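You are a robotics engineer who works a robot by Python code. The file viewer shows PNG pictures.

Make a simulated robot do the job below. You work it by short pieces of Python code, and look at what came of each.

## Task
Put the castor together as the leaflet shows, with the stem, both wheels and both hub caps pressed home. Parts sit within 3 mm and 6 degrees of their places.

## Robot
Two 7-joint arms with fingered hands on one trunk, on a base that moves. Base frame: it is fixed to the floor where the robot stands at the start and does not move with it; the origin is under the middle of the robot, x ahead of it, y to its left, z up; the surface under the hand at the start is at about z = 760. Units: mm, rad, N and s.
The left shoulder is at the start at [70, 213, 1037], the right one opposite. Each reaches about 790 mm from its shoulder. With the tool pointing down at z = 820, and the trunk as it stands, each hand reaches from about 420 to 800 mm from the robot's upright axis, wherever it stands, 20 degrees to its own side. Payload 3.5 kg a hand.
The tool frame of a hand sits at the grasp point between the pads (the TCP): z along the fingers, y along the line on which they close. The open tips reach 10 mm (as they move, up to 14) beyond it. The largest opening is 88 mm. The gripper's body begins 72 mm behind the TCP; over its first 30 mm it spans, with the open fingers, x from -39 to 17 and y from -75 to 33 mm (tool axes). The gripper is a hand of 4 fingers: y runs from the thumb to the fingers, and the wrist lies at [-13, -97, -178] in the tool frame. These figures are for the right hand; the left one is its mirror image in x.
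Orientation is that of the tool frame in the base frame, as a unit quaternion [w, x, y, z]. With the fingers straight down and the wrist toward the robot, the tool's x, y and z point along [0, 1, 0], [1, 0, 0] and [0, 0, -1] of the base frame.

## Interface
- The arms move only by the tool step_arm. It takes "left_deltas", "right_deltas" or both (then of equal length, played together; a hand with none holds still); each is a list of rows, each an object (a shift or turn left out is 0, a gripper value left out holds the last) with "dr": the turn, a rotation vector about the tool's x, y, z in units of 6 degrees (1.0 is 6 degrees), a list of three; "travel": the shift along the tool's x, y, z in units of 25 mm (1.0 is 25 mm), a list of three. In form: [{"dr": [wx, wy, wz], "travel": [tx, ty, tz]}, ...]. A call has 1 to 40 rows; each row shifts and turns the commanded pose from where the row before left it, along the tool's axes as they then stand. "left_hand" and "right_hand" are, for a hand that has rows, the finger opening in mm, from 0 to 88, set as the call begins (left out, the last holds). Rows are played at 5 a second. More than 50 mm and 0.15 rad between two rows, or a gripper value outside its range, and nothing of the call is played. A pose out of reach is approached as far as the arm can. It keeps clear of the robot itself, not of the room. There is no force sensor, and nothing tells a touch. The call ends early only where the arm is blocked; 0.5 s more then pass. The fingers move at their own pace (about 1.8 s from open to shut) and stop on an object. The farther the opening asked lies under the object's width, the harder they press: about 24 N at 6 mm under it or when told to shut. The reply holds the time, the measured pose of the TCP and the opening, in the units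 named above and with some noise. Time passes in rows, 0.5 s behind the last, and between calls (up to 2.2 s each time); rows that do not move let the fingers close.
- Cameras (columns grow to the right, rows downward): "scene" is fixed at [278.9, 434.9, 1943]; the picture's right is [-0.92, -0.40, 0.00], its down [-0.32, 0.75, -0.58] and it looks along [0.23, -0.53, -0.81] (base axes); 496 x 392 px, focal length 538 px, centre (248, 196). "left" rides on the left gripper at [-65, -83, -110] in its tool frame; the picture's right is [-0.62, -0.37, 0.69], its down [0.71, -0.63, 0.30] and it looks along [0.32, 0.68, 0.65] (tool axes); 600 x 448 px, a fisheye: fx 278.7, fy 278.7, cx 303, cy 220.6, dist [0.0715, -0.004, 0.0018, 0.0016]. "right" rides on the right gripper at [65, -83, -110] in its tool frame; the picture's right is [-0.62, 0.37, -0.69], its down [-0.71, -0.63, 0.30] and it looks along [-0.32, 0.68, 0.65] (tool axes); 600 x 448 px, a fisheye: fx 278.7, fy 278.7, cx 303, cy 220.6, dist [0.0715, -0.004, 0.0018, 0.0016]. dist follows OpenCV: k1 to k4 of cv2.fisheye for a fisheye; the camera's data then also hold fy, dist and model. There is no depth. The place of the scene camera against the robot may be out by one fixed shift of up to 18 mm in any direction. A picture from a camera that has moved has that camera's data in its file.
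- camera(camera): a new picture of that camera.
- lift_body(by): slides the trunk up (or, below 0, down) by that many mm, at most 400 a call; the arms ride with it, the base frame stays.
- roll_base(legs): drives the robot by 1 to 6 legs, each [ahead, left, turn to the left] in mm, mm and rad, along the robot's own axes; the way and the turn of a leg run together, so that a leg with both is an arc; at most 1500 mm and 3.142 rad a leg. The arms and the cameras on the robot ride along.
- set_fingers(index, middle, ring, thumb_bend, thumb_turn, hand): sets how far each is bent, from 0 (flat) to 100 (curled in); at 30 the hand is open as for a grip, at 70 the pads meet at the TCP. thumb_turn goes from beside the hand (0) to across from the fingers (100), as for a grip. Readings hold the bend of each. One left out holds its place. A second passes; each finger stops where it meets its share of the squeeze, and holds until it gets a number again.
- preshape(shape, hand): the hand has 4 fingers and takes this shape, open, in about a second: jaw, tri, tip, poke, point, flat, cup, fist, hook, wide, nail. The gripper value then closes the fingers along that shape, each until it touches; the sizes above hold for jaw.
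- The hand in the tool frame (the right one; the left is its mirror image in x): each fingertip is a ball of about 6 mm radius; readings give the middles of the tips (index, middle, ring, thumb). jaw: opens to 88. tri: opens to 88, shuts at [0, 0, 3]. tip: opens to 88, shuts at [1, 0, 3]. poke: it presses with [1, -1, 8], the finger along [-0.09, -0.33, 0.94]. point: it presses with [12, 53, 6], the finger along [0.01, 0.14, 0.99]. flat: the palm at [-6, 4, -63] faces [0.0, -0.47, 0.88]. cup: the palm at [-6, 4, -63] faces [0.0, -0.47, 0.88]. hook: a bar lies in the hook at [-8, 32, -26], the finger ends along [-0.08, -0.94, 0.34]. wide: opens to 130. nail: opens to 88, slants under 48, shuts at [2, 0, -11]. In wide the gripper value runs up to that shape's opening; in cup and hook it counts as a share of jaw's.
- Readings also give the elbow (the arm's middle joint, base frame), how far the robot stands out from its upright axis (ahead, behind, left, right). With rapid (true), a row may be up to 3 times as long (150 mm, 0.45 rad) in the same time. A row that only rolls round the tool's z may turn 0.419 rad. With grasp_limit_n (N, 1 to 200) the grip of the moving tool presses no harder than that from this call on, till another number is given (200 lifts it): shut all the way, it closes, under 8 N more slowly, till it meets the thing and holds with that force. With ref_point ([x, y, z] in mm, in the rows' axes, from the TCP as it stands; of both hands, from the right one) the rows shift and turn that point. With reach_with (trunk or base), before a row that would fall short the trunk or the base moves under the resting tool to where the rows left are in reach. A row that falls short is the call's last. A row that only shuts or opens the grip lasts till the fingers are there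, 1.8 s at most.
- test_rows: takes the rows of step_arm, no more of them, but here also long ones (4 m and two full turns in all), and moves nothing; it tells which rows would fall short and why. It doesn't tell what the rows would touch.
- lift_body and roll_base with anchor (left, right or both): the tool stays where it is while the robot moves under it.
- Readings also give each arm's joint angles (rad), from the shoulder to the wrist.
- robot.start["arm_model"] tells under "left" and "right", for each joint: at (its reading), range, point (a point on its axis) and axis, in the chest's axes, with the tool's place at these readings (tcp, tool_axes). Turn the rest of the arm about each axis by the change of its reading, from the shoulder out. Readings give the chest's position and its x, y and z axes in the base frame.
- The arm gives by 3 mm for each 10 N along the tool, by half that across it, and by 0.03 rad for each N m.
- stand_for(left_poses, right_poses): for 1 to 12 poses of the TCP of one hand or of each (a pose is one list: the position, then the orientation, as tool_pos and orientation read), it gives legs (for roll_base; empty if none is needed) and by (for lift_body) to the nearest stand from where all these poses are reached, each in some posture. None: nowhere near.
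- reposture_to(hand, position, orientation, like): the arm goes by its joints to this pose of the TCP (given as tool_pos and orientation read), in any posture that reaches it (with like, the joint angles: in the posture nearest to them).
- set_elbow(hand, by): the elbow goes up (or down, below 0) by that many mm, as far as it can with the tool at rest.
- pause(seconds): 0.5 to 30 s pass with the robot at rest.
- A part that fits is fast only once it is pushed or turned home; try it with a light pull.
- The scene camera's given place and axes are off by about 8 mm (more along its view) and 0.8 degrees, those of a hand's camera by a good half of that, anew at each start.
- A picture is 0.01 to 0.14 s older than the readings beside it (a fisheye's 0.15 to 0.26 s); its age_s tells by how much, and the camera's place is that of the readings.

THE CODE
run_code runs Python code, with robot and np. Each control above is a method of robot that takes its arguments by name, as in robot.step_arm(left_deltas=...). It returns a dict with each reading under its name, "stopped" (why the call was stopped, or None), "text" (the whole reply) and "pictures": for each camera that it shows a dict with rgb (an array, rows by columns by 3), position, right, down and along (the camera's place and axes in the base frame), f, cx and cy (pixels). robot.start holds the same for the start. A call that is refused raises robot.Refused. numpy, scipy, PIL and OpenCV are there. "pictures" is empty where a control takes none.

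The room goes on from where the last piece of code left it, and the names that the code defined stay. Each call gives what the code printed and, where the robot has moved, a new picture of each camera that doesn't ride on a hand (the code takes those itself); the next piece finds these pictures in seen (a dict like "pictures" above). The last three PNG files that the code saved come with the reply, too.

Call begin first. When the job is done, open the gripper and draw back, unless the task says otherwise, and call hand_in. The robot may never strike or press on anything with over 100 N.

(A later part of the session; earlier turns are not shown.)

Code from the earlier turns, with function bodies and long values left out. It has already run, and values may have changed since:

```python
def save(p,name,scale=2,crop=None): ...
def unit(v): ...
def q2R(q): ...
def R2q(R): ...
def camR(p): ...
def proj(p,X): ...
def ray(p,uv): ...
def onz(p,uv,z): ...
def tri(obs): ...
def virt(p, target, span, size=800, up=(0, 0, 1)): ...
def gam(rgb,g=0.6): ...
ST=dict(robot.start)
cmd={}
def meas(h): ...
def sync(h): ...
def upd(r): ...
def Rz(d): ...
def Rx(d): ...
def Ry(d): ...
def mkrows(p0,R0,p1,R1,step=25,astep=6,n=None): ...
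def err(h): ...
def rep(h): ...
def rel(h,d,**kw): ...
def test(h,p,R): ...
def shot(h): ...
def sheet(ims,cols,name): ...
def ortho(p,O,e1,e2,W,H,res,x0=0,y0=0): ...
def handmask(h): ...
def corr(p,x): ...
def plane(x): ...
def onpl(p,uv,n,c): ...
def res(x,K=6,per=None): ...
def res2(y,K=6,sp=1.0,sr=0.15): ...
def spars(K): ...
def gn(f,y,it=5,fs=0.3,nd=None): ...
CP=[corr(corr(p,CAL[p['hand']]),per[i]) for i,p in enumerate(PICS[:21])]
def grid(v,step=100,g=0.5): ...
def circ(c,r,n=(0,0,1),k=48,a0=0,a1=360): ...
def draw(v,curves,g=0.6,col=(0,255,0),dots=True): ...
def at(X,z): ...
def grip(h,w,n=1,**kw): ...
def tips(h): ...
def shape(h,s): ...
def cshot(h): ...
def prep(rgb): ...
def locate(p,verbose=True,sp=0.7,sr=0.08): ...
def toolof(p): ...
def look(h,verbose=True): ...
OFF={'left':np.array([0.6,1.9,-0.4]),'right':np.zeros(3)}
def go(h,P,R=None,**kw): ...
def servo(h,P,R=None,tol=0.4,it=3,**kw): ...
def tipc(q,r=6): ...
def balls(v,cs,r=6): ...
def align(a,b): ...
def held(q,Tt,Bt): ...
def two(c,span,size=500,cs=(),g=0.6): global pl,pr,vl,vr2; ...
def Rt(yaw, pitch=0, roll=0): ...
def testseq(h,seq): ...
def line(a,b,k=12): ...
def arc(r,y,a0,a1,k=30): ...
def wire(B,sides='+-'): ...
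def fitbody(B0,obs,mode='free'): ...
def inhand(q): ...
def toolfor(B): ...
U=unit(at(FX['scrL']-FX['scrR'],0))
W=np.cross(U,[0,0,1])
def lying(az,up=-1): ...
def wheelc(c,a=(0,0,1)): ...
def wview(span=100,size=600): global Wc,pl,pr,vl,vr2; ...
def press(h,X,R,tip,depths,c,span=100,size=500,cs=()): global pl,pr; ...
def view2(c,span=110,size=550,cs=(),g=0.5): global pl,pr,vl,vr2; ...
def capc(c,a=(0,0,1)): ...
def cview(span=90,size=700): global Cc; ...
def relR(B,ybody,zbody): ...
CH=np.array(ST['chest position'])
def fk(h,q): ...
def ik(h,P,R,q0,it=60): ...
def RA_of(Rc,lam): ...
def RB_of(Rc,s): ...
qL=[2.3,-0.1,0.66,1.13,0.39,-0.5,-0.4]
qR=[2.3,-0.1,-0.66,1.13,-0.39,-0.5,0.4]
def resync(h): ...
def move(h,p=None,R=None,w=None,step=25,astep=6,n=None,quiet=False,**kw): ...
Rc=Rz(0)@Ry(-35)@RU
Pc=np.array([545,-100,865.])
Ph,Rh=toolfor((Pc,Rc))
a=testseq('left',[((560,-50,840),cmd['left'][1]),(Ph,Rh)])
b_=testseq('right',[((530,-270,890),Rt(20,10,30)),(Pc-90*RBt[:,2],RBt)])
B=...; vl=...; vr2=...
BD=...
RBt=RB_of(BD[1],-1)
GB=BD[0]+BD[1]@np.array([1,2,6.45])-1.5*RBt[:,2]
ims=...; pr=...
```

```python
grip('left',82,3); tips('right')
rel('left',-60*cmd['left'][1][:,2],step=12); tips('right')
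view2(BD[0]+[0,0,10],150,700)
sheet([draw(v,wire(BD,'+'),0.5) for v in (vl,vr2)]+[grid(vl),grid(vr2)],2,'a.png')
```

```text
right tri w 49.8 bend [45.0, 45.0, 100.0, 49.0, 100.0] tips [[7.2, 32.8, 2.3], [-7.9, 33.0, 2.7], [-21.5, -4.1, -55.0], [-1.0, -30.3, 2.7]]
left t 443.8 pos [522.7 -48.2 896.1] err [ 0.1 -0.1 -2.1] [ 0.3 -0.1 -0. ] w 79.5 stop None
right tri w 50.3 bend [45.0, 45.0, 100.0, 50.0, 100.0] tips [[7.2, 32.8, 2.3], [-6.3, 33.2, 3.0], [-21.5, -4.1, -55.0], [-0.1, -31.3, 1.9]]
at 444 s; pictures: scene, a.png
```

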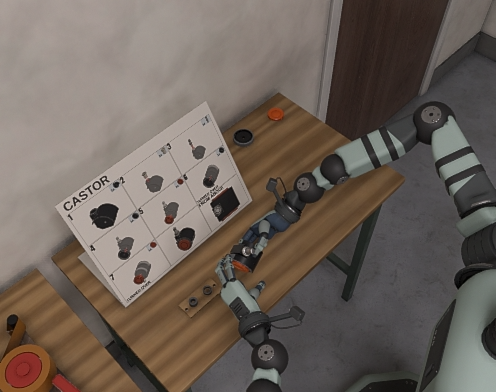

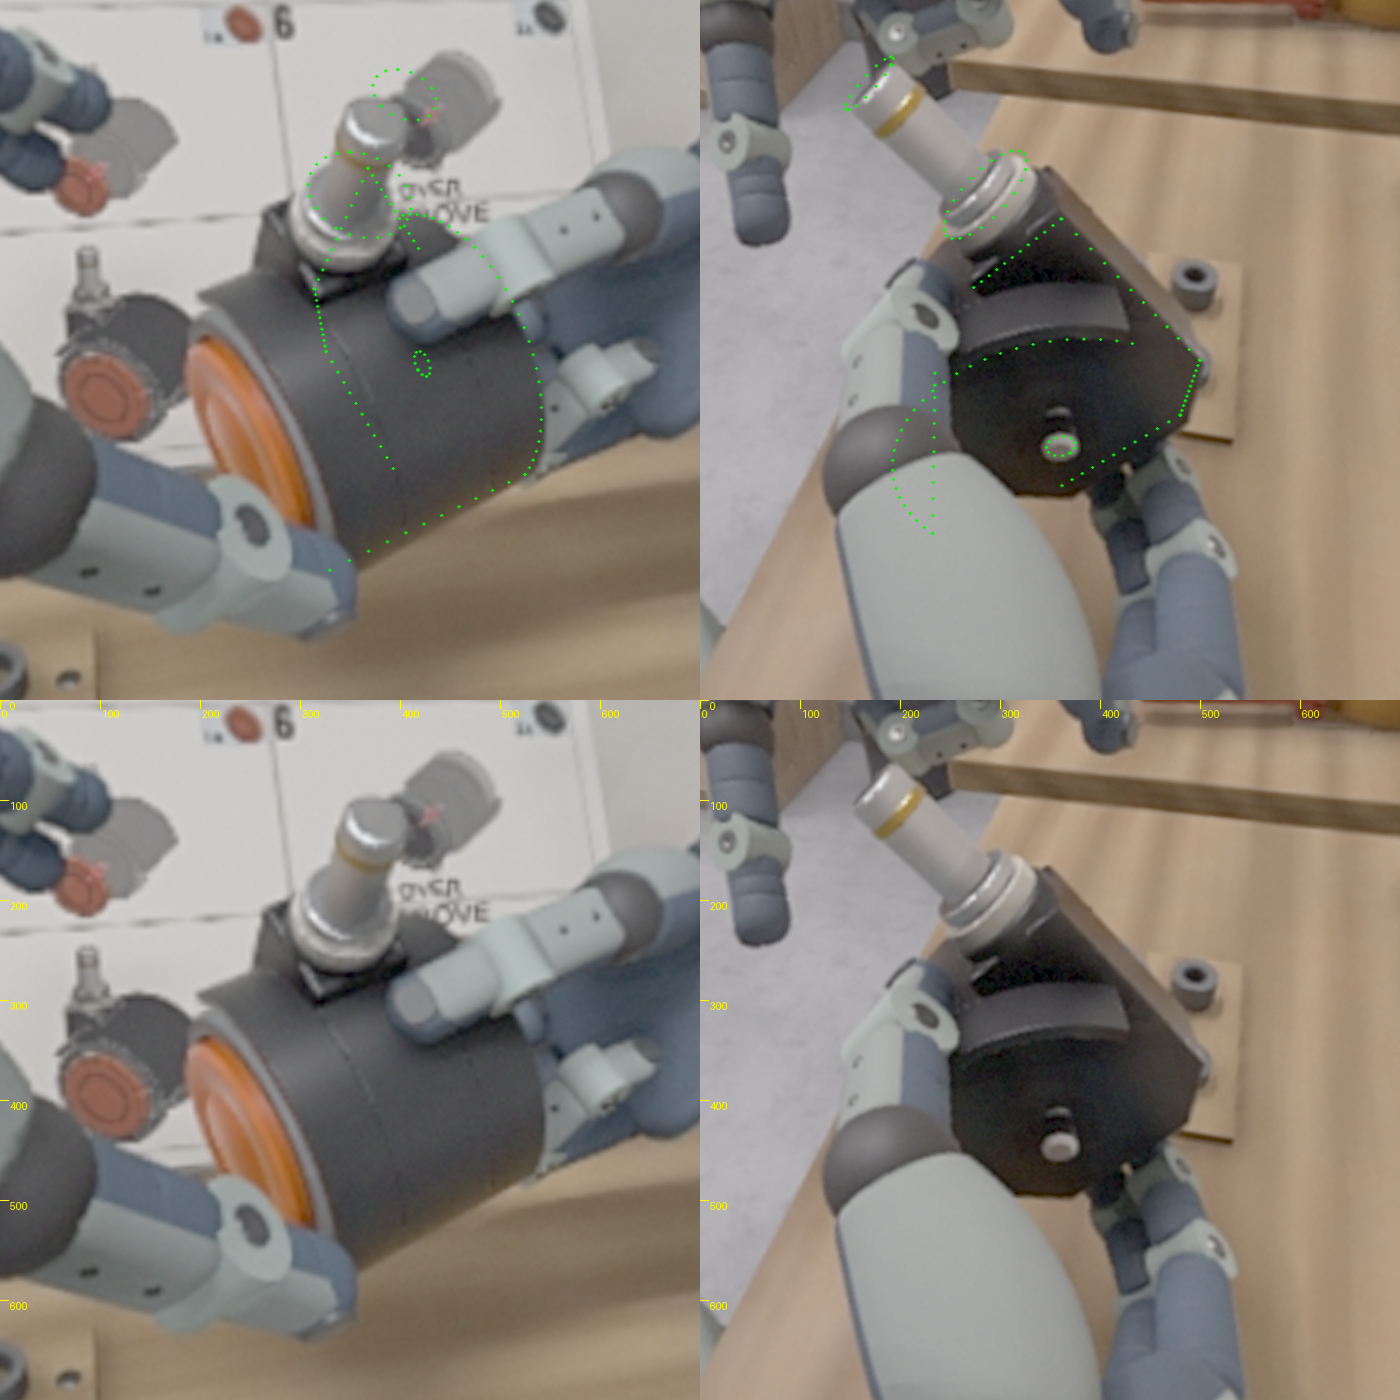

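```python
BD=fitbody(BD,[(vl,'stem',(370,116)),(vl,'topB-',(321,298)),(vl,'topF-',(263,208)),(vl,'hoodF-',(196,295)),(vr2,'pin+',(360,447)),(vr2,'botF+',(486,420)),(vr2,'chamF+',(501,362)),(vr2,'hoodF+',(429,329)),(vr2,'topF-',(346,167)),(vr2,'stem',(173,80))],'free')
tp,tR=pr['tcp']; BH=(tR.T@(BD[0]-tp),tR.T@BD[1]); print(BH)
SET=np.array([550,-200,761.5+28.5]); RB2=lying(220,1)
Pt,Rtool=toolfor((SET,RB2)); print(Pt,Rtool[:,2])
rel('left',(0,70,10),step=25)
if testseq('right',[((545,-170,860),cmd['right'][1]),(Pt+[0,0,50],Rtool),(Pt,Rtool)]):
    move('right',(545,-170,860),step=15); go('right',Pt+[0,0,45],Rtool,step=10,astep=5); tips('right')
    pr=servo('right',Pt+[0,0,14],Rtool,it=1,step=8)
    P=(520,-30,850); Rr=Rt(-65,42)
    if testseq('left',[(P,Rr)]): move('left',P,Rr)
    upd(robot.pause(seconds=0.5)); view2(SET+[0,0,5],140,700); B=inhand(pr)
    sheet([draw(v,wire(B,'+'),0.5) for v in (vl,vr2)]+[grid(vl),grid(vr2)],2,'a.png')
```

```text
body [ 547.5 -104.3  860. ] bx [-0.775 -0.088 -0.625] by [-0.066 -0.973  0.22 ] bz [-0.628  0.212  0.749] res [0.2 0.9 0.3 0.4 0.5 0.4 0.3 0.3 0.3 0.2]
(array([1.511, 7.137, 2.336]), array([[-0.999,  0.046, -0.021],
       [ 0.016, -0.101, -0.995],
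       [-0.048, -0.994,  0.1  ]]))
[ 545.684 -205.586  792.973] [-0.107 -0.028 -0.994]
left t 445.4 pos [522.4  19.9 907.8] err [-0.2 -2.  -0.4] [ 0.3 -0.1 -0. ] w 79.5 stop None
[2, 16, 17] every row is in reach
right t 446.9 pos [ 546.  -170.5  859.5] err [ 1.  -0.5 -0.5] [-0.4  0.2 -0.1] w 49.6 stop None
right t 452.9 pos [ 545.  -208.4  838.1] err [-1.3 -0.5  2.5] [ 0.2 -0.  -0.1] w 50.3 stop None
right tri w 50.3 bend [46.0, 45.0, 100.0, 48.0, 100.0] tips [[7.6, 32.4, 3.0], [-6.6, 33.0, 3.5], [-21.5, -4.1, -55.0], [-0.1, -30.8, 2.9]]
 servo right n 91 e [-1.  -2.3 -1.7] rot [ 0.  -0.1  0. ]
[7] every row is in reach
left t 457.1 pos [520.1 -31.1 850.5] err [ 0.1 -1.1  0.5] [ 0.2 -0.3 -0. ] w 79.5 stop None
at 458 s; pictures: scene, a.png
```

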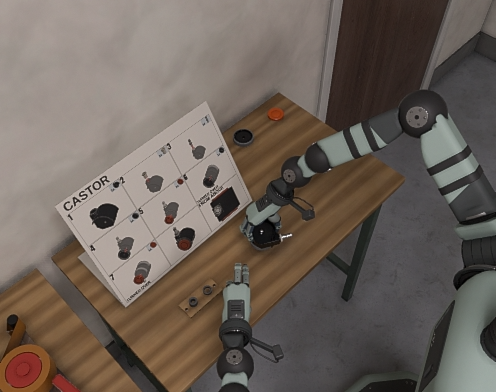

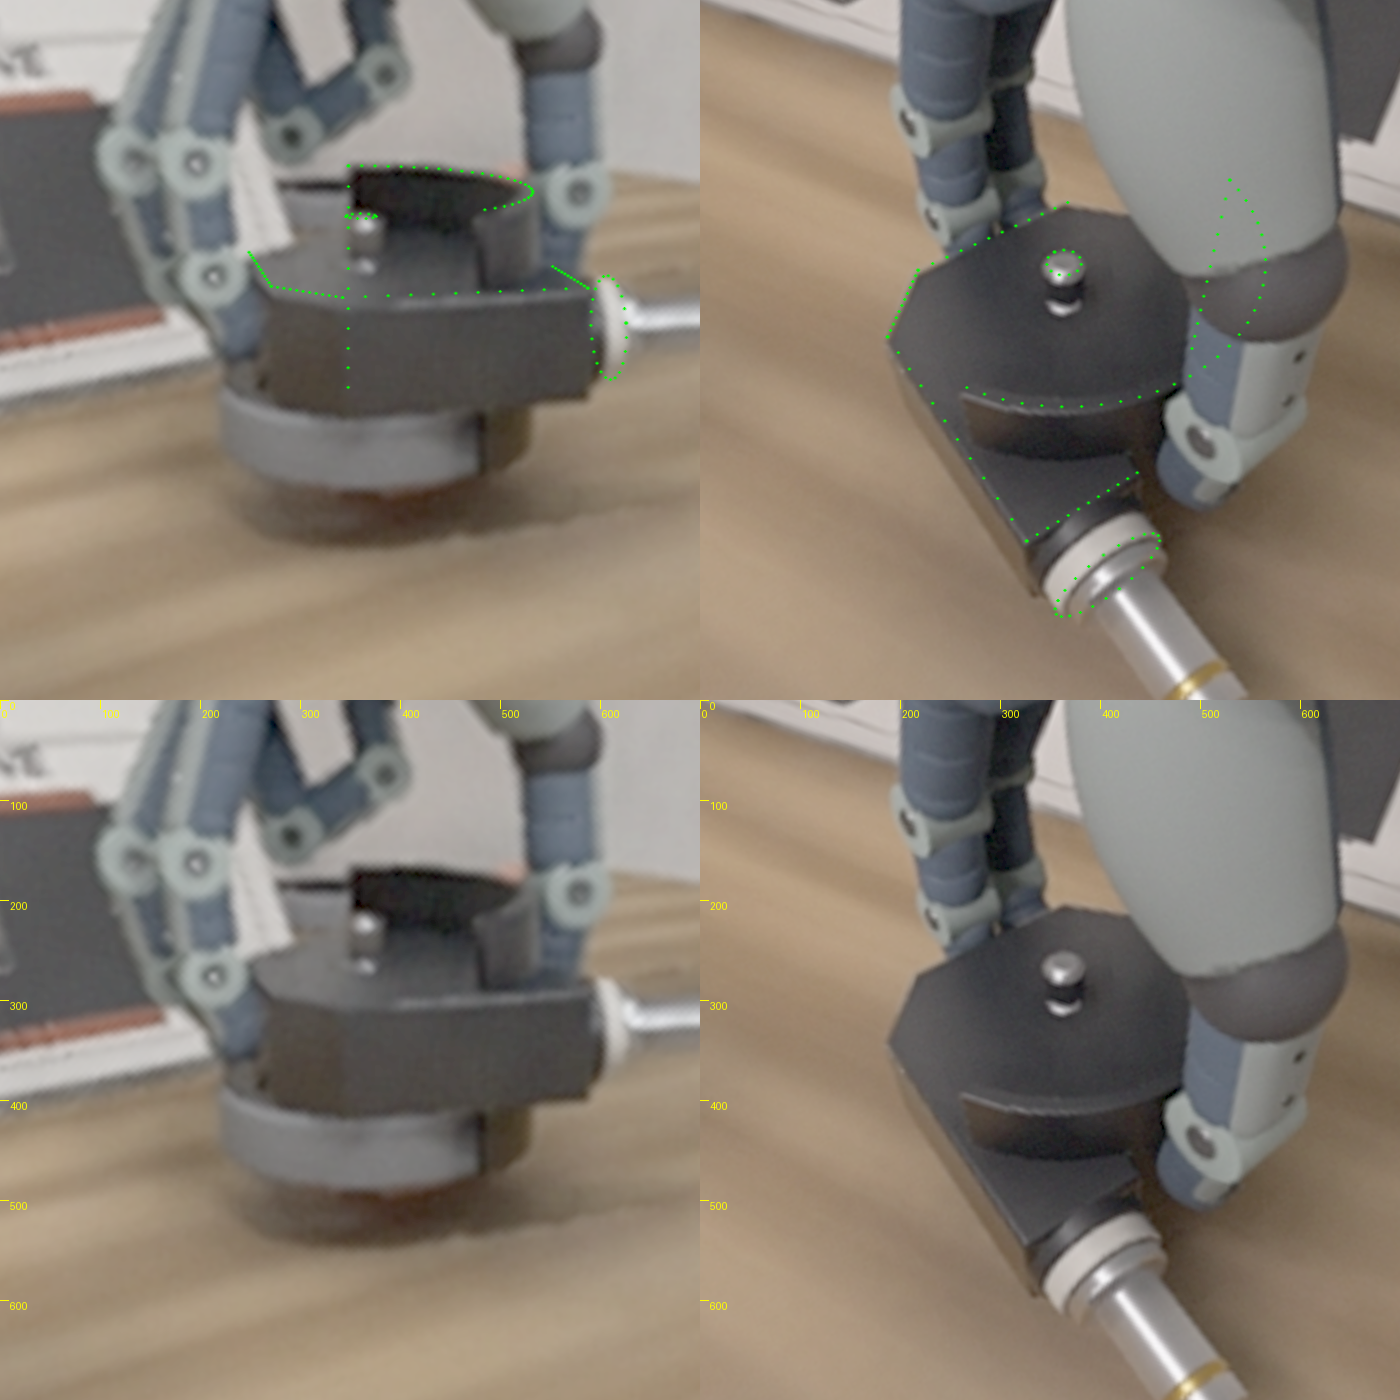

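```python
go('right',Pt+[0,0,4],Rtool,step=3,quiet=True)
for i in range(4):
    rel('right',(0,0,-1.7),step=2,quiet=True); upd(robot.pause(seconds=0.5)); pr=look('right',False)
    e=pr['tcp'][0]-cmd['right'][0]-OFF['right']; print(pr['tcp'][0].round(1),e.round(1))
    if e[2]>1.3: break
grip('right',72,4); rel('right',(0,0,45),step=8)
move('right',(540,-215,870),Rt(5,5)); upd(robot.pause(seconds=0.5))
view2(SET,140,700)
sheet([grid(vl),grid(vr2)],2,'a.png')
```

```text
[ 545.8 -205.3  795.9] [0.1 0.3 0.6]
[ 546.1 -205.9  794.5] [ 0.4 -0.3  0.9]
[ 546.3 -206.   793.5] [ 0.6 -0.4  1.6]
right t 466.0 pos [ 545.8 -208.6  839.1] err [-1.5 -3.   2.9] [-0.   0.1 -0.1] w 72.1 stop None
right t 468.0 pos [ 538.2 -215.2  872.7] err [-1.8 -0.2  2.7] [-0.1 -0.  -0.1] w 72.1 stop None
at 469 s; pictures: scene, a.png
```

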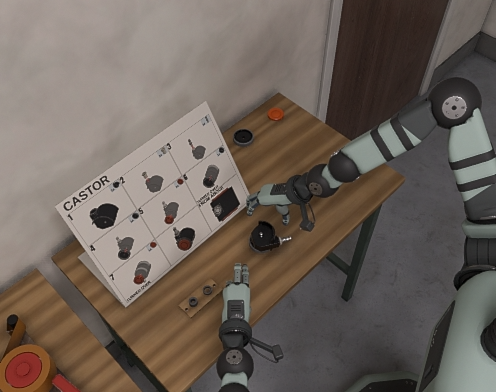

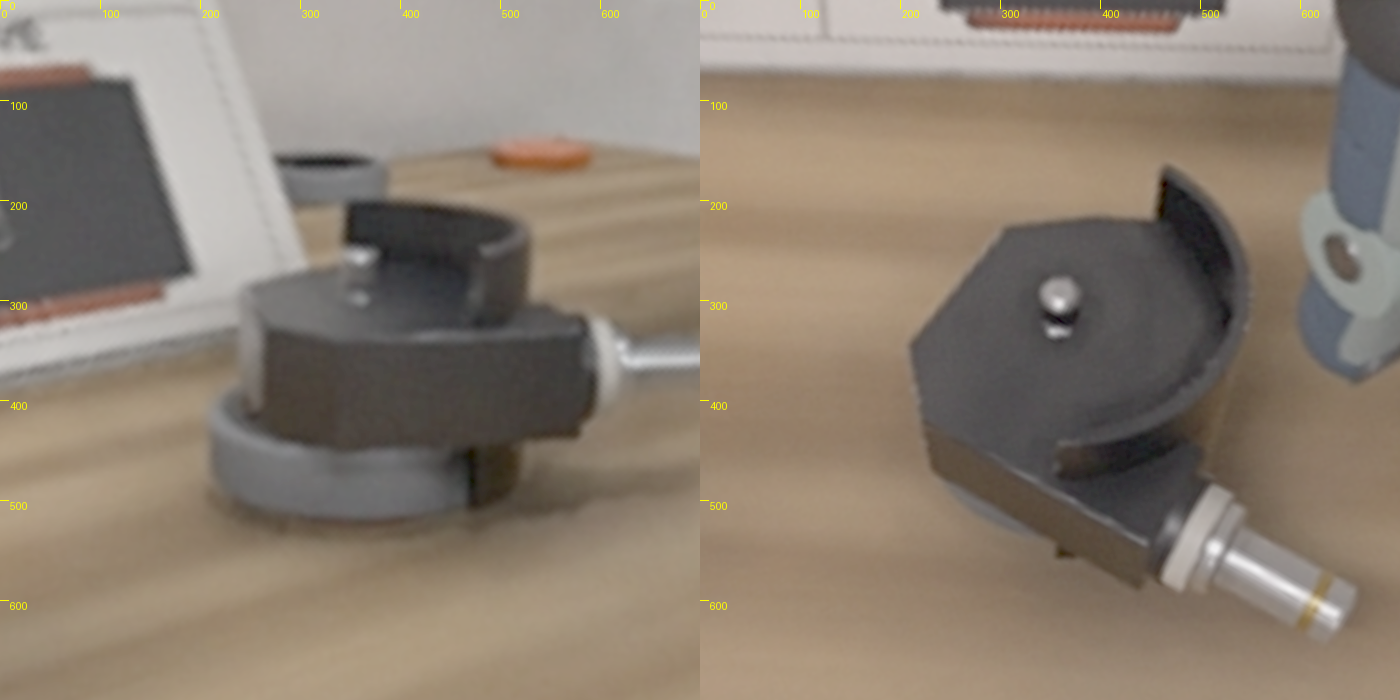

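```python
BD=fitbody((SET,RB2),[(vl,'pin+',(360,256)),(vl,'hoodB+',(346,204)),(vl,'hoodF+',(484,250)),(vl,'chamF+',(333,342)),(vl,'topF+',(586,335)),(vl,'topF-',(580,435)),(vr2,'pin+',(359,294)),(vr2,'hoodB+',(467,166)),(vr2,'hoodF+',(355,448)),(vr2,'botB+',(304,229)),(vr2,'botF+',(209,346)),(vr2,'chamF+',(224,422)),(vr2,'topF+',(445,546)),(vr2,'stem',(637,612))],'free')
PT2,e=tri([(vl,(360,256)),(vr2,(359,294))]); print(PT2,e)
move('right',(560,-400,900),Rt(10,10)); move('right',(600,-480,880),Rt(-5,20)); upd(robot.pause(seconds=0.5)); p1=look('right')
VF={i:virt(CP[i],(690,-570,765),260,600) for i in [8,17]}; VF['n']=virt(p1,(690,-570,765),260,600)
sheet([grid(v,g=0.6) for v in VF.values()],3,'a.png')
```

```text
body [ 549.1 -200.6  789.9] bx [ 0.649 -0.761 -0.01 ] by [-0.011 -0.022  1.   ] bz [-0.761 -0.649 -0.023] res [0.5 0.9 0.8 1.3 0.6 0.8 0.5 1.2 1.1 0.7 0.4 0.2 0.1 2.2]
[ 549.031 -201.655  809.154] [0.36, 0.36]
right t 471.2 pos [ 558.7 -400.8  900.8] err [-1.3 -0.8  0.8] [-0.5  0.2 -0.3] w 72.1 stop None
right t 472.5 pos [ 597.8 -480.4  882.5] err [-2.2 -0.4  2.5] [-0.2  0.1 -0.1] w 72.1 stop None
locate right n 11 d [ 1.2 -1.1  0.6] r [-0.01 -0.06 -0.06] med 0.04
   tcp [ 598.9 -481.1  882.5] vs cmd [-1.1 -1.1  2.5] [-0.19  0.2  -0.14]
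at 473 s; pictures: scene, a.png
```

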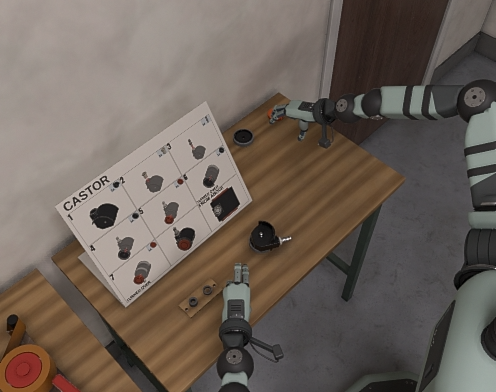

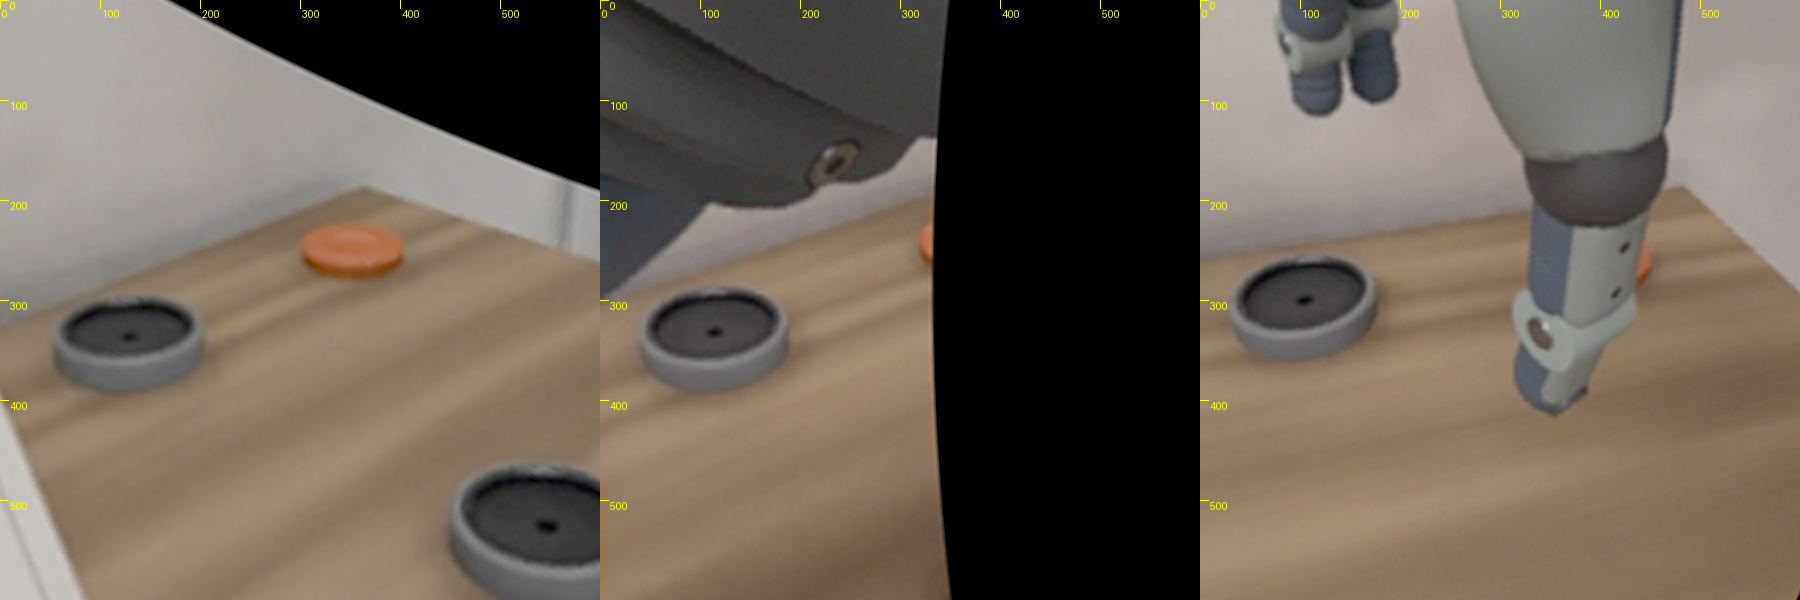

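```python
w2,e=tri([(VF[8],(129,337)),(VF[17],(114,332)),(VF['n'],(104,300))]); print(w2,e)
cB=onz(VF[8],np.array([353,243.]),768.7); print(cB,'corner',onz(VF[8],np.array([366,186.]),761.5),onz(VF['n'],np.array([484,185.]),761.5))
print('w,u',w2@W,w2@U,cB@W,cB@U)
for X,z in ((w2,772),(cB,769)):
    print(test('right',at(X,z),Rt(-25)).split('\n')[0])
pose=lambda P,R:[float(x) for x in P]+R2q(R)
print(robot.stand_for(right_poses=[pose(at(w2,772),Rt(-25)),pose(at(cB,769),Rt(-30)),pose(at(w2,850),Rt(-25)),pose(at(cB,850),Rt(-30)),pose(at(PT2,815),Rt(-32))])['text'])
CH0=CH.copy()
for dz in [0,-60,-100]:
    CH=CH0+[0,0,dz]
    print(dz,[ ('%.3f %.2f'%ik('right',at(X,z),Rt(-28),qR,50)[1:3]) for X,z in ((w2,772),(cB,769),(w2,830),(cB,830))])
CH=CH0
```

```text
[ 734.643 -500.348  771.164] [0.06, 0.21, 0.27]
[ 687.924 -629.75   768.7  ] corner [ 714.827 -722.048  761.5  ] [ 715.473 -720.563  761.5  ]
w,u 864.567769048682 -206.3269797036386 866.9302131448596 -343.88327490872973
right hand would fall short: row 5 (row 5: the arm is stretched; short by 34.0 mm and 0.087 rad; no clear posture reaches the last pose from here; it does with the base 100.0 mm ahead and 0.0 to the left; with reach_with the robot looks for a place from which the rows are in reach)
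right hand would fall short: row 5, 6 (row 5: the arm is stretched; short by 29.0 mm and 0.07 rad; no clear posture reaches the last pose from here; it does with the base 200.0 mm ahead and 0.0 to the left; with reach_with the robot looks for a place from which the rows are in reach)
legs: [[150.0, -150.0, 0.0]]
by: 0.0
0 ['0.208 0.44', '0.359 0.40', '0.188 0.40', '0.325 0.44']
-60 ['0.187 0.40', '0.325 0.44', '0.190 0.40', '0.332 0.44']
-100 ['0.186 0.40', '0.320 0.46', '0.207 0.40', '0.363 0.40']
at 473 s; pictures: scene
```

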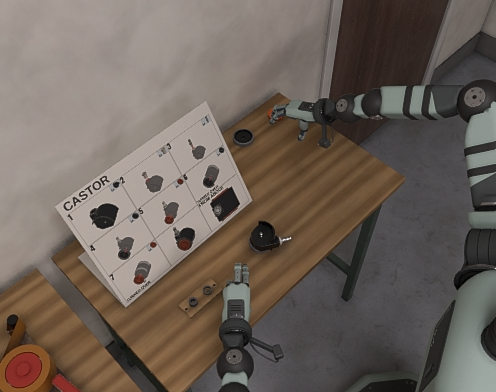

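```python
sc=seen['scene']
for nm,uv,z in [('leg foot',(346,298),0),('leg top',(382,203),730),('corner',(404,179),761),('edge',(300,279),761),('base front',(356,385),150),('base front hi',(356,385),300),('left leg',(128,365),0)]:
    X=onz(sc,np.array(uv,float),z); print(nm,X.round(0),'w,u',round(X@W),round(X@U))
for dx,dy in [(70,-170),(90,-170),(60,-200)]:
    CH=CH0+[dx,dy,0]
    print(dx,dy,[ ('%.3f %.2f'%ik('right',at(X,z),Rt(y),qR,50)[1:3]) for X,z,y in ((w2,772,15),(cB,769,10),(w2,850,15),(cB,850,10),(PT2,815,-32),(PT2,815,35))],'left obs','%.3f %.2f'%ik('left',np.array([520,-30,850.]),Rt(-65,42),qL,50)[1:3])
CH=CH0
move('left',(480,120,940),Rt(-30,10)); move('right',(480,-430,930),Rt(5,0))
print(ST['stands out'])
save(robot.camera(camera='scene')['pictures']['scene'],'a.png',3,(250,130,496,392))
```

```text
leg foot [ 286. -541.   -0.] w,u 460 -404
leg top [ 278. -484.  730.] w,u 432 -354
corner [ 244. -563.  761.] w,u 428 -440
edge [ 401. -162.  761.] w,u 432 -9
base front [ 162. -183.  150.] w,u 217 -113
base front hi [ 172. -131.  300.] w,u 208 -62
left leg [931.  26.   0.] w,u 861 355
70 -170 ['0.000 0.59', '0.000 0.67', '0.000 0.58', '0.000 0.65', '0.000 0.21', '0.000 0.47'] left obs 0.000 0.45
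90 -170 ['0.000 0.57', '0.000 0.66', '0.000 0.55', '0.000 0.64', '0.000 0.20', '0.000 0.40'] left obs 0.000 0.37
60 -200 ['0.000 0.54', '0.000 0.70', '0.000 0.52', '0.000 0.68', '0.000 0.14', '0.000 0.55'] left obs 0.000 0.53
left t 475.2 pos [481.6 119.3 940. ] err [ 1.6 -0.7  0. ] [-0.  -0.6  0.2] w 79.5 stop None
right t 477.0 pos [ 477.4 -429.9  932.5] err [-2.6  0.1  2.5] [-0.3 -0.  -0.1] w 72.1 stop None
[542.0, 265.0, 477.0, 501.0]
at 477 s; pictures: scene, a.png
```

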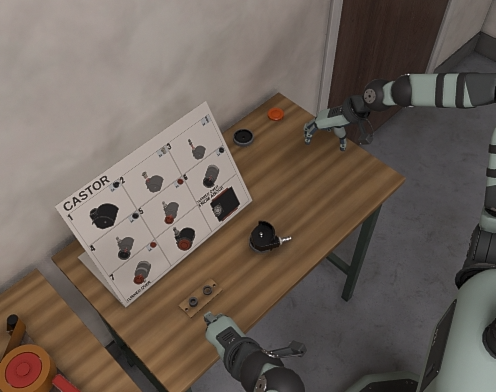

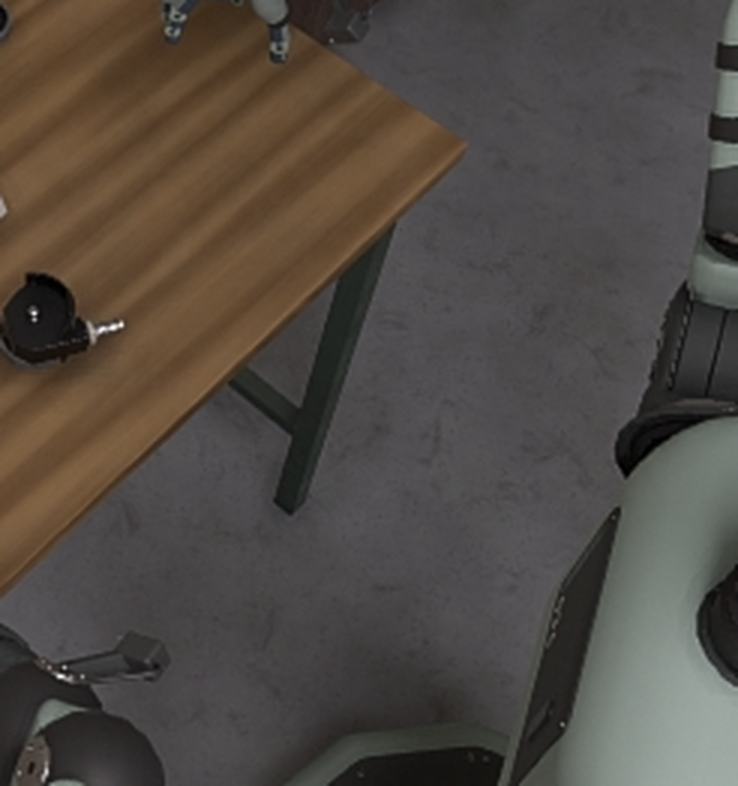

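```python
r=upd(robot.roll_base(legs=[[70,-165,0]])); print(r['text'])
upd(robot.pause(seconds=1))
pl=look('left'); pr=look('right'); print(meas('left')[0],meas('right')[0])
save(pr,'a.png',1.5)
```

```text
clock: 479.2
left_tool_pos: [551.1, -43.0, 940.3]
left_orientation: [0.075, 0.862, 0.498, 0.046]
left_gripper_width: 79.5
left_shape: tri
left_bend: [33.0, 33.0, 95.0, 34.0, 97.0]
left_fingertips: [[-7.1, 47.3, 2.5], [6.7, 47.4, 3.0], [21.1, -6.0, -47.6], [-0.7, -47.5, 2.2]]
left_joint angles: [2.52, 0.771, 0.852, 2.213, 0.646, 0.115, -0.681]
left_elbow: [288.5, 239.4, 1208.1]
right_tool_pos: [548.3, -591.6, 932.4]
right_orientation: [0.001, 0.676, 0.737, -0.002]
right_gripper_width: 72.1
right_shape: tri
right_bend: [37.0, 37.0, 95.0, 38.0, 98.0]
right_fingertips: [[6.9, 42.5, 2.8], [-7.1, 42.5, 3.8], [-20.3, -6.0, -46.7], [-0.7, -43.3, 1.7]]
right_joint angles: [2.971, 0.6, -0.384, 1.864, 0.051, -0.342, -0.782]
right_elbow: [205.6, -552.5, 1267.5]
trunk travel left (down, up): [-599.0, 241.0]
robot x, y, heading: [66.8, -165.2, -0.002]
stands out: [542.0, 265.0, 478.0, 501.0]
chest position: [71.9, -163.2, 1035.7]
chest axes: [[1.0, -0.0007, -0.0022], [0.0007, 1.0, 0.0001], [0.0022, -0.0001, 1.0]]
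locate left n 102 d [ 0.2  0.6 -0.1] r [-0.04  0.02  0.09] med 0.04
   tcp [551.2 -44.1 941.1] vs cmd [  71.2 -164.1    1.1] [ 0.06 -0.15  0.04]
locate right n 2 none
   tcp [ 548.1 -591.9  932.7] vs cmd [  68.1 -161.9    2.7] [-0.25  0.07 -0.11]
[551.4 -43.3 940.2] [ 548.6 -591.9  932.1]
at 480 s; pictures: scene, a.png
```

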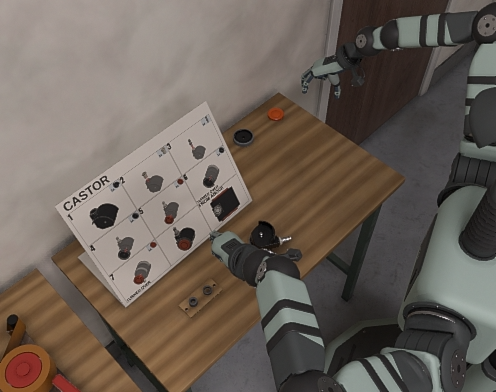

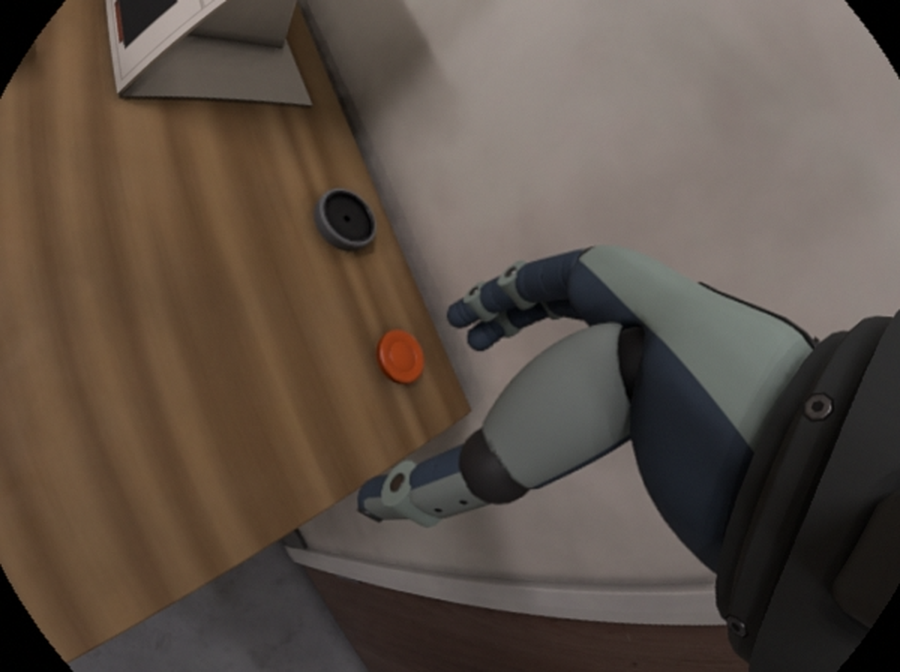

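```python
CH=np.array(ST['chest position']); resync('left'); resync('right')
p0=pr
RW=Rt(15)
if testseq('right',[(at(w2,860)-30*W,RW),(at(w2,820),RW),(at(w2,772),RW)]):
    move('right',at(w2,860)-30*W,RW,w=72,step=15); upd(robot.pause(seconds=0.5)); p1=look('right')
    pr=servo('right',at(w2,815),RW,it=2,step=8,tol=1.0)
    vs=[virt(p,at(w2,770),110,550) for p in (p0,p1,pr)]
    sheet([draw(v,wheelc(at(w2,761.9)),0.5) for v in vs]+[grid(v) for v in vs],3,'a.png')
```

```text
[5, 6, 7] every row is in reach
right t 484.1 pos [ 707.8 -490.5  860.4] err [ 1.2 -0.8  0.4] [ 0.3 -0.1 -0.2] w 72.1 stop None
locate right n 1 none
   tcp [ 707.  -490.4  859.7] vs cmd [ 0.4 -0.7 -0.3] [ 0.31 -0.07 -0.11]
 servo right n 0 e [ 0.9 -1.9 -1.3] rot [ 0.2 -0.1 -0.1]
 servo right n 0 e [0.3 0.9 0. ] rot [ 0.3  0.1 -0.2]
at 488 s; pictures: scene, a.png
```

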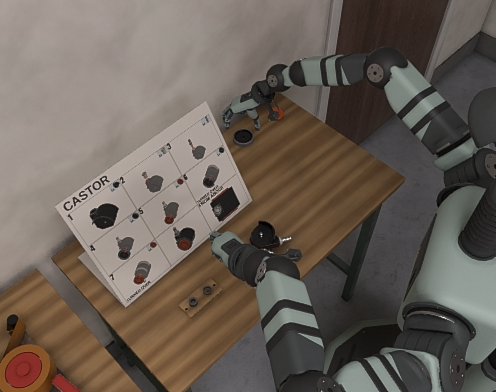

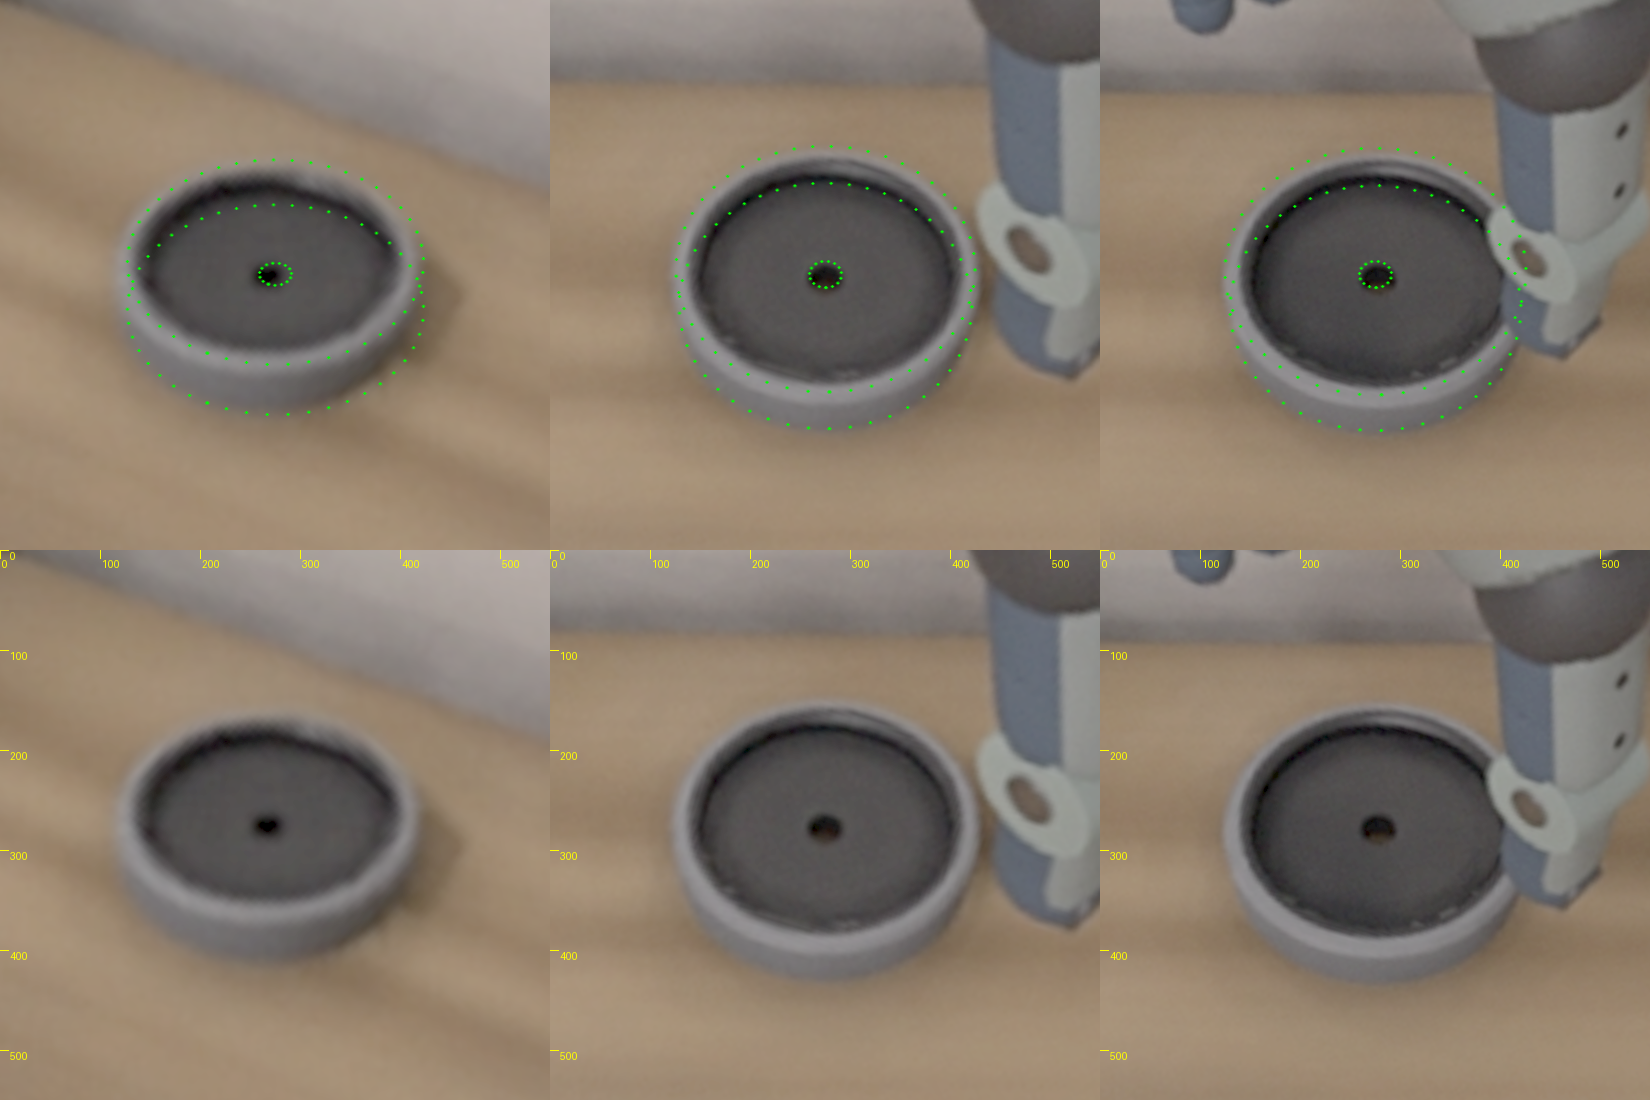

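```python
w2=(onz(vs[1],np.array([275,279.]),770.4)+onz(vs[2],np.array([278,279.]),770.4))/2; print(w2)
go('right',at(w2,790)-RW@[0,0.35,0],RW,step=10)
go('right',at(w2,773.3)-RW@[0,0.35,0],RW,step=5); upd(robot.pause(seconds=0.5)); pr=look('right')
v=virt(pr,at(w2,772),110,550); ims=[draw(v,wheelc(at(w2,761.9))+balls(v,tipc(pr)),0.5)]
grip('right',64,4); grip('right',53,4,grasp_limit_n=14); upd(robot.pause(seconds=0.5)); tips('right')
pr=look('right'); v=virt(pr,at(w2,772),110,550); ims+=[draw(v,wheelc(at(w2,761.9)),0.5)]
tp,tR=pr['tcp']; Wt=tR.T@(at(w2,761.9)-tp); Wa=tR.T@np.array([0,0,1.]); print(Wt)
rel('right',(0,0,30),step=6); upd(robot.pause(seconds=0.5)); tips('right')
pr=look('right'); tp,tR=pr['tcp']; v=virt(pr,tp,110,550); ims+=[draw(v,wheelc(tp+tR@Wt,tR@Wa),0.5)]
sheet(ims,3,'a.png')
```

```text
[ 733.378 -500.201  770.4  ]
right t 489.1 pos [ 732.  -498.2  789.9] err [-0.1  0.2 -1.4] [ 0.3 -0.1 -0.2] w 72.1 stop None
right t 490.4 pos [ 733.9 -498.7  772.5] err [ 1.8 -0.3 -2.1] [ 0.3 -0.1 -0.2] w 72.1 stop None
locate right n 0 none
   tcp [ 731.9 -498.5  772.4] vs cmd [-0.2 -0.  -2.3] [ 0.28 -0.08 -0.2 ]
right tri w 54.4 bend [46.0, 46.0, 100.0, 45.0, 99.0] tips [[7.0, 32.4, 3.4], [-7.1, 32.1, 1.9], [-21.1, -2.6, -55.0], [-0.7, -34.9, 2.5]]
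locate right n 0 none
   tcp [ 731.9 -498.6  772.5] vs cmd [-0.2 -0.1 -2.2] [ 0.28 -0.09 -0.2 ]
[-1.992  0.942 10.561]
right t 496.1 pos [ 733.8 -500.2  803. ] err [ 1.7 -1.8 -1.6] [ 0.3 -0.1 -0.2] w 54.5 stop None
right tri w 54.5 bend [46.0, 46.0, 100.0, 45.0, 99.0] tips [[7.0, 32.4, 3.4], [-7.1, 32.1, 1.9], [-21.1, -2.6, -55.0], [-0.7, -34.9, 2.5]]
locate right n 0 none
   tcp [ 733.7 -500.6  803.9] vs cmd [ 1.6 -2.1 -0.8] [ 0.37 -0.01 -0.24]
at 497 s; pictures: scene, a.png
```

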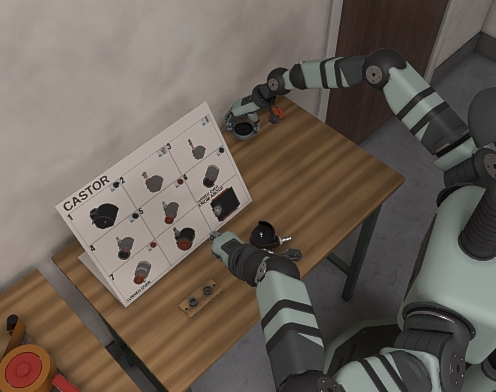

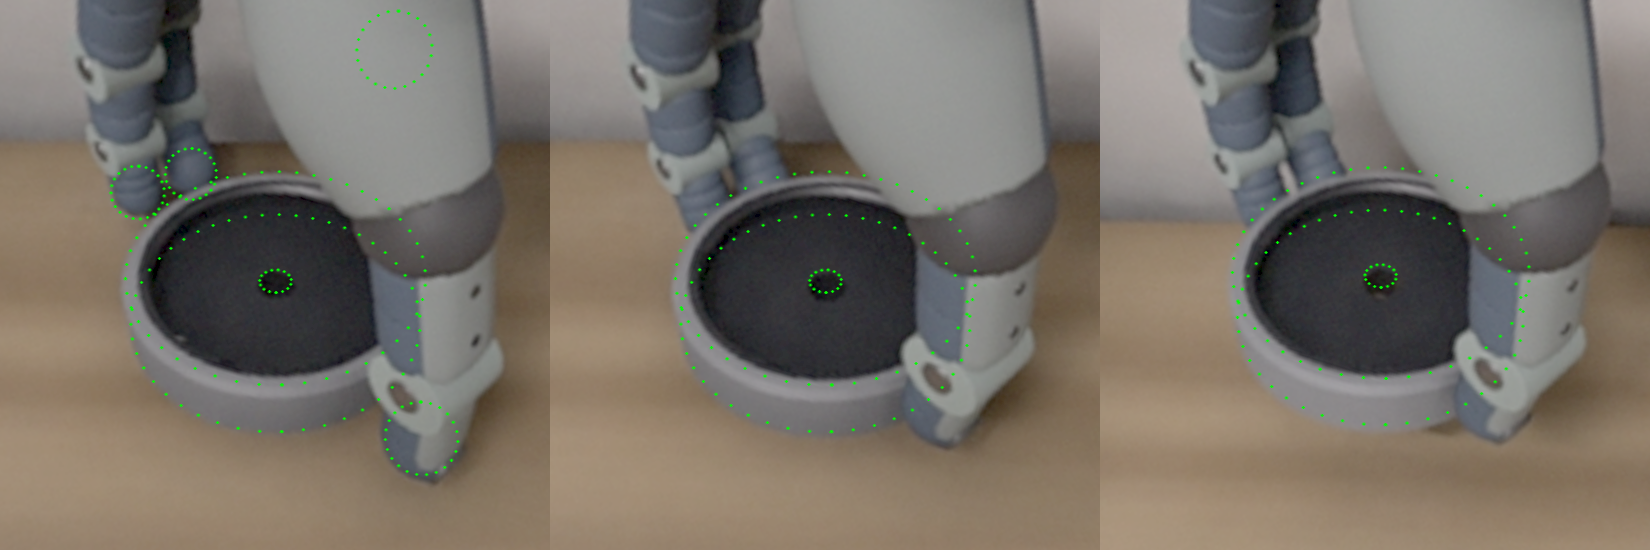

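```python
AX=BD[1][:,1].copy(); PT=(PT2+BD[0]+19.5*AX)/2; print(PT,AX)
RW=Rt(-31.5)
P=(520,10,850); Rr=Rt(-65,42)
if testseq('left',[((520,20,900),Rt(-55,30)),(P,Rr)]): move('left',(520,20,900),Rt(-55,30)); move('left',P,Rr)
move('right',at(w2,860)-40*W,step=12)
if testseq('right',[((570,-380,880),Rt(-5)),(at(PT,875),RW),(at(PT,812),RW)]):
    move('right',(570,-380,880),Rt(-5),step=15); move('right',at(PT,875),RW,step=15,astep=4)
    pr=servo('right',at(PT,848),RW,it=2,step=8,tol=0.7); tips('right')
    view2(at(PT,822),110,700); tp,tR=pr['tcp']; Wc=tp+tR@Wt
    cs=wheelc(Wc,tR@Wa)+wire(BD,'+')[3:]
    sheet([draw(vl,cs,0.5),draw(vr2,cs,0.5),grid(vl),grid(vr2)],2,'a.png')
```

```text
[ 548.936 -201.355  809.293] [-0.011 -0.022  1.   ]
[4, 6] every row is in reach
left t 498.3 pos [519.   21.1 899.9] err [-1.   1.1 -0.1] [-0.2 -0.3  0. ] w 79.5 stop None
left t 499.2 pos [521.   11.  850.4] err [1.  1.  0.4] [ 0.1 -0.1 -0.2] w 79.5 stop None
right t 501.0 pos [ 696.6 -485.4  858.2] err [ 0.6  0.6 -1.8] [ 0.3 -0.1 -0.2] w 54.5 stop None
[4, 8, 10] every row is in reach
right t 504.3 pos [ 572.4 -380.1  879. ] err [ 2.4 -0.1 -1. ] [-0.2 -0.2 -0.3] w 54.5 stop None
right t 507.1 pos [ 551.2 -201.1  874. ] err [ 2.3  0.3 -1. ] [-0.1  0.1 -0.1] w 54.5 stop None
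 servo right n 59 e [0.1 1.2 0.4] rot [0.  0.1 0. ]
 servo right n 59 e [ 0.3 -0.2 -0. ] rot [0.  0.1 0. ]
right tri w 53.8 bend [46.0, 46.0, 100.0, 45.0, 99.0] tips [[6.9, 32.0, 3.2], [-7.6, 32.9, 4.1], [-20.8, -4.9, -51.9], [-0.1, -34.9, 3.1]]
at 510 s; pictures: scene, a.png
```

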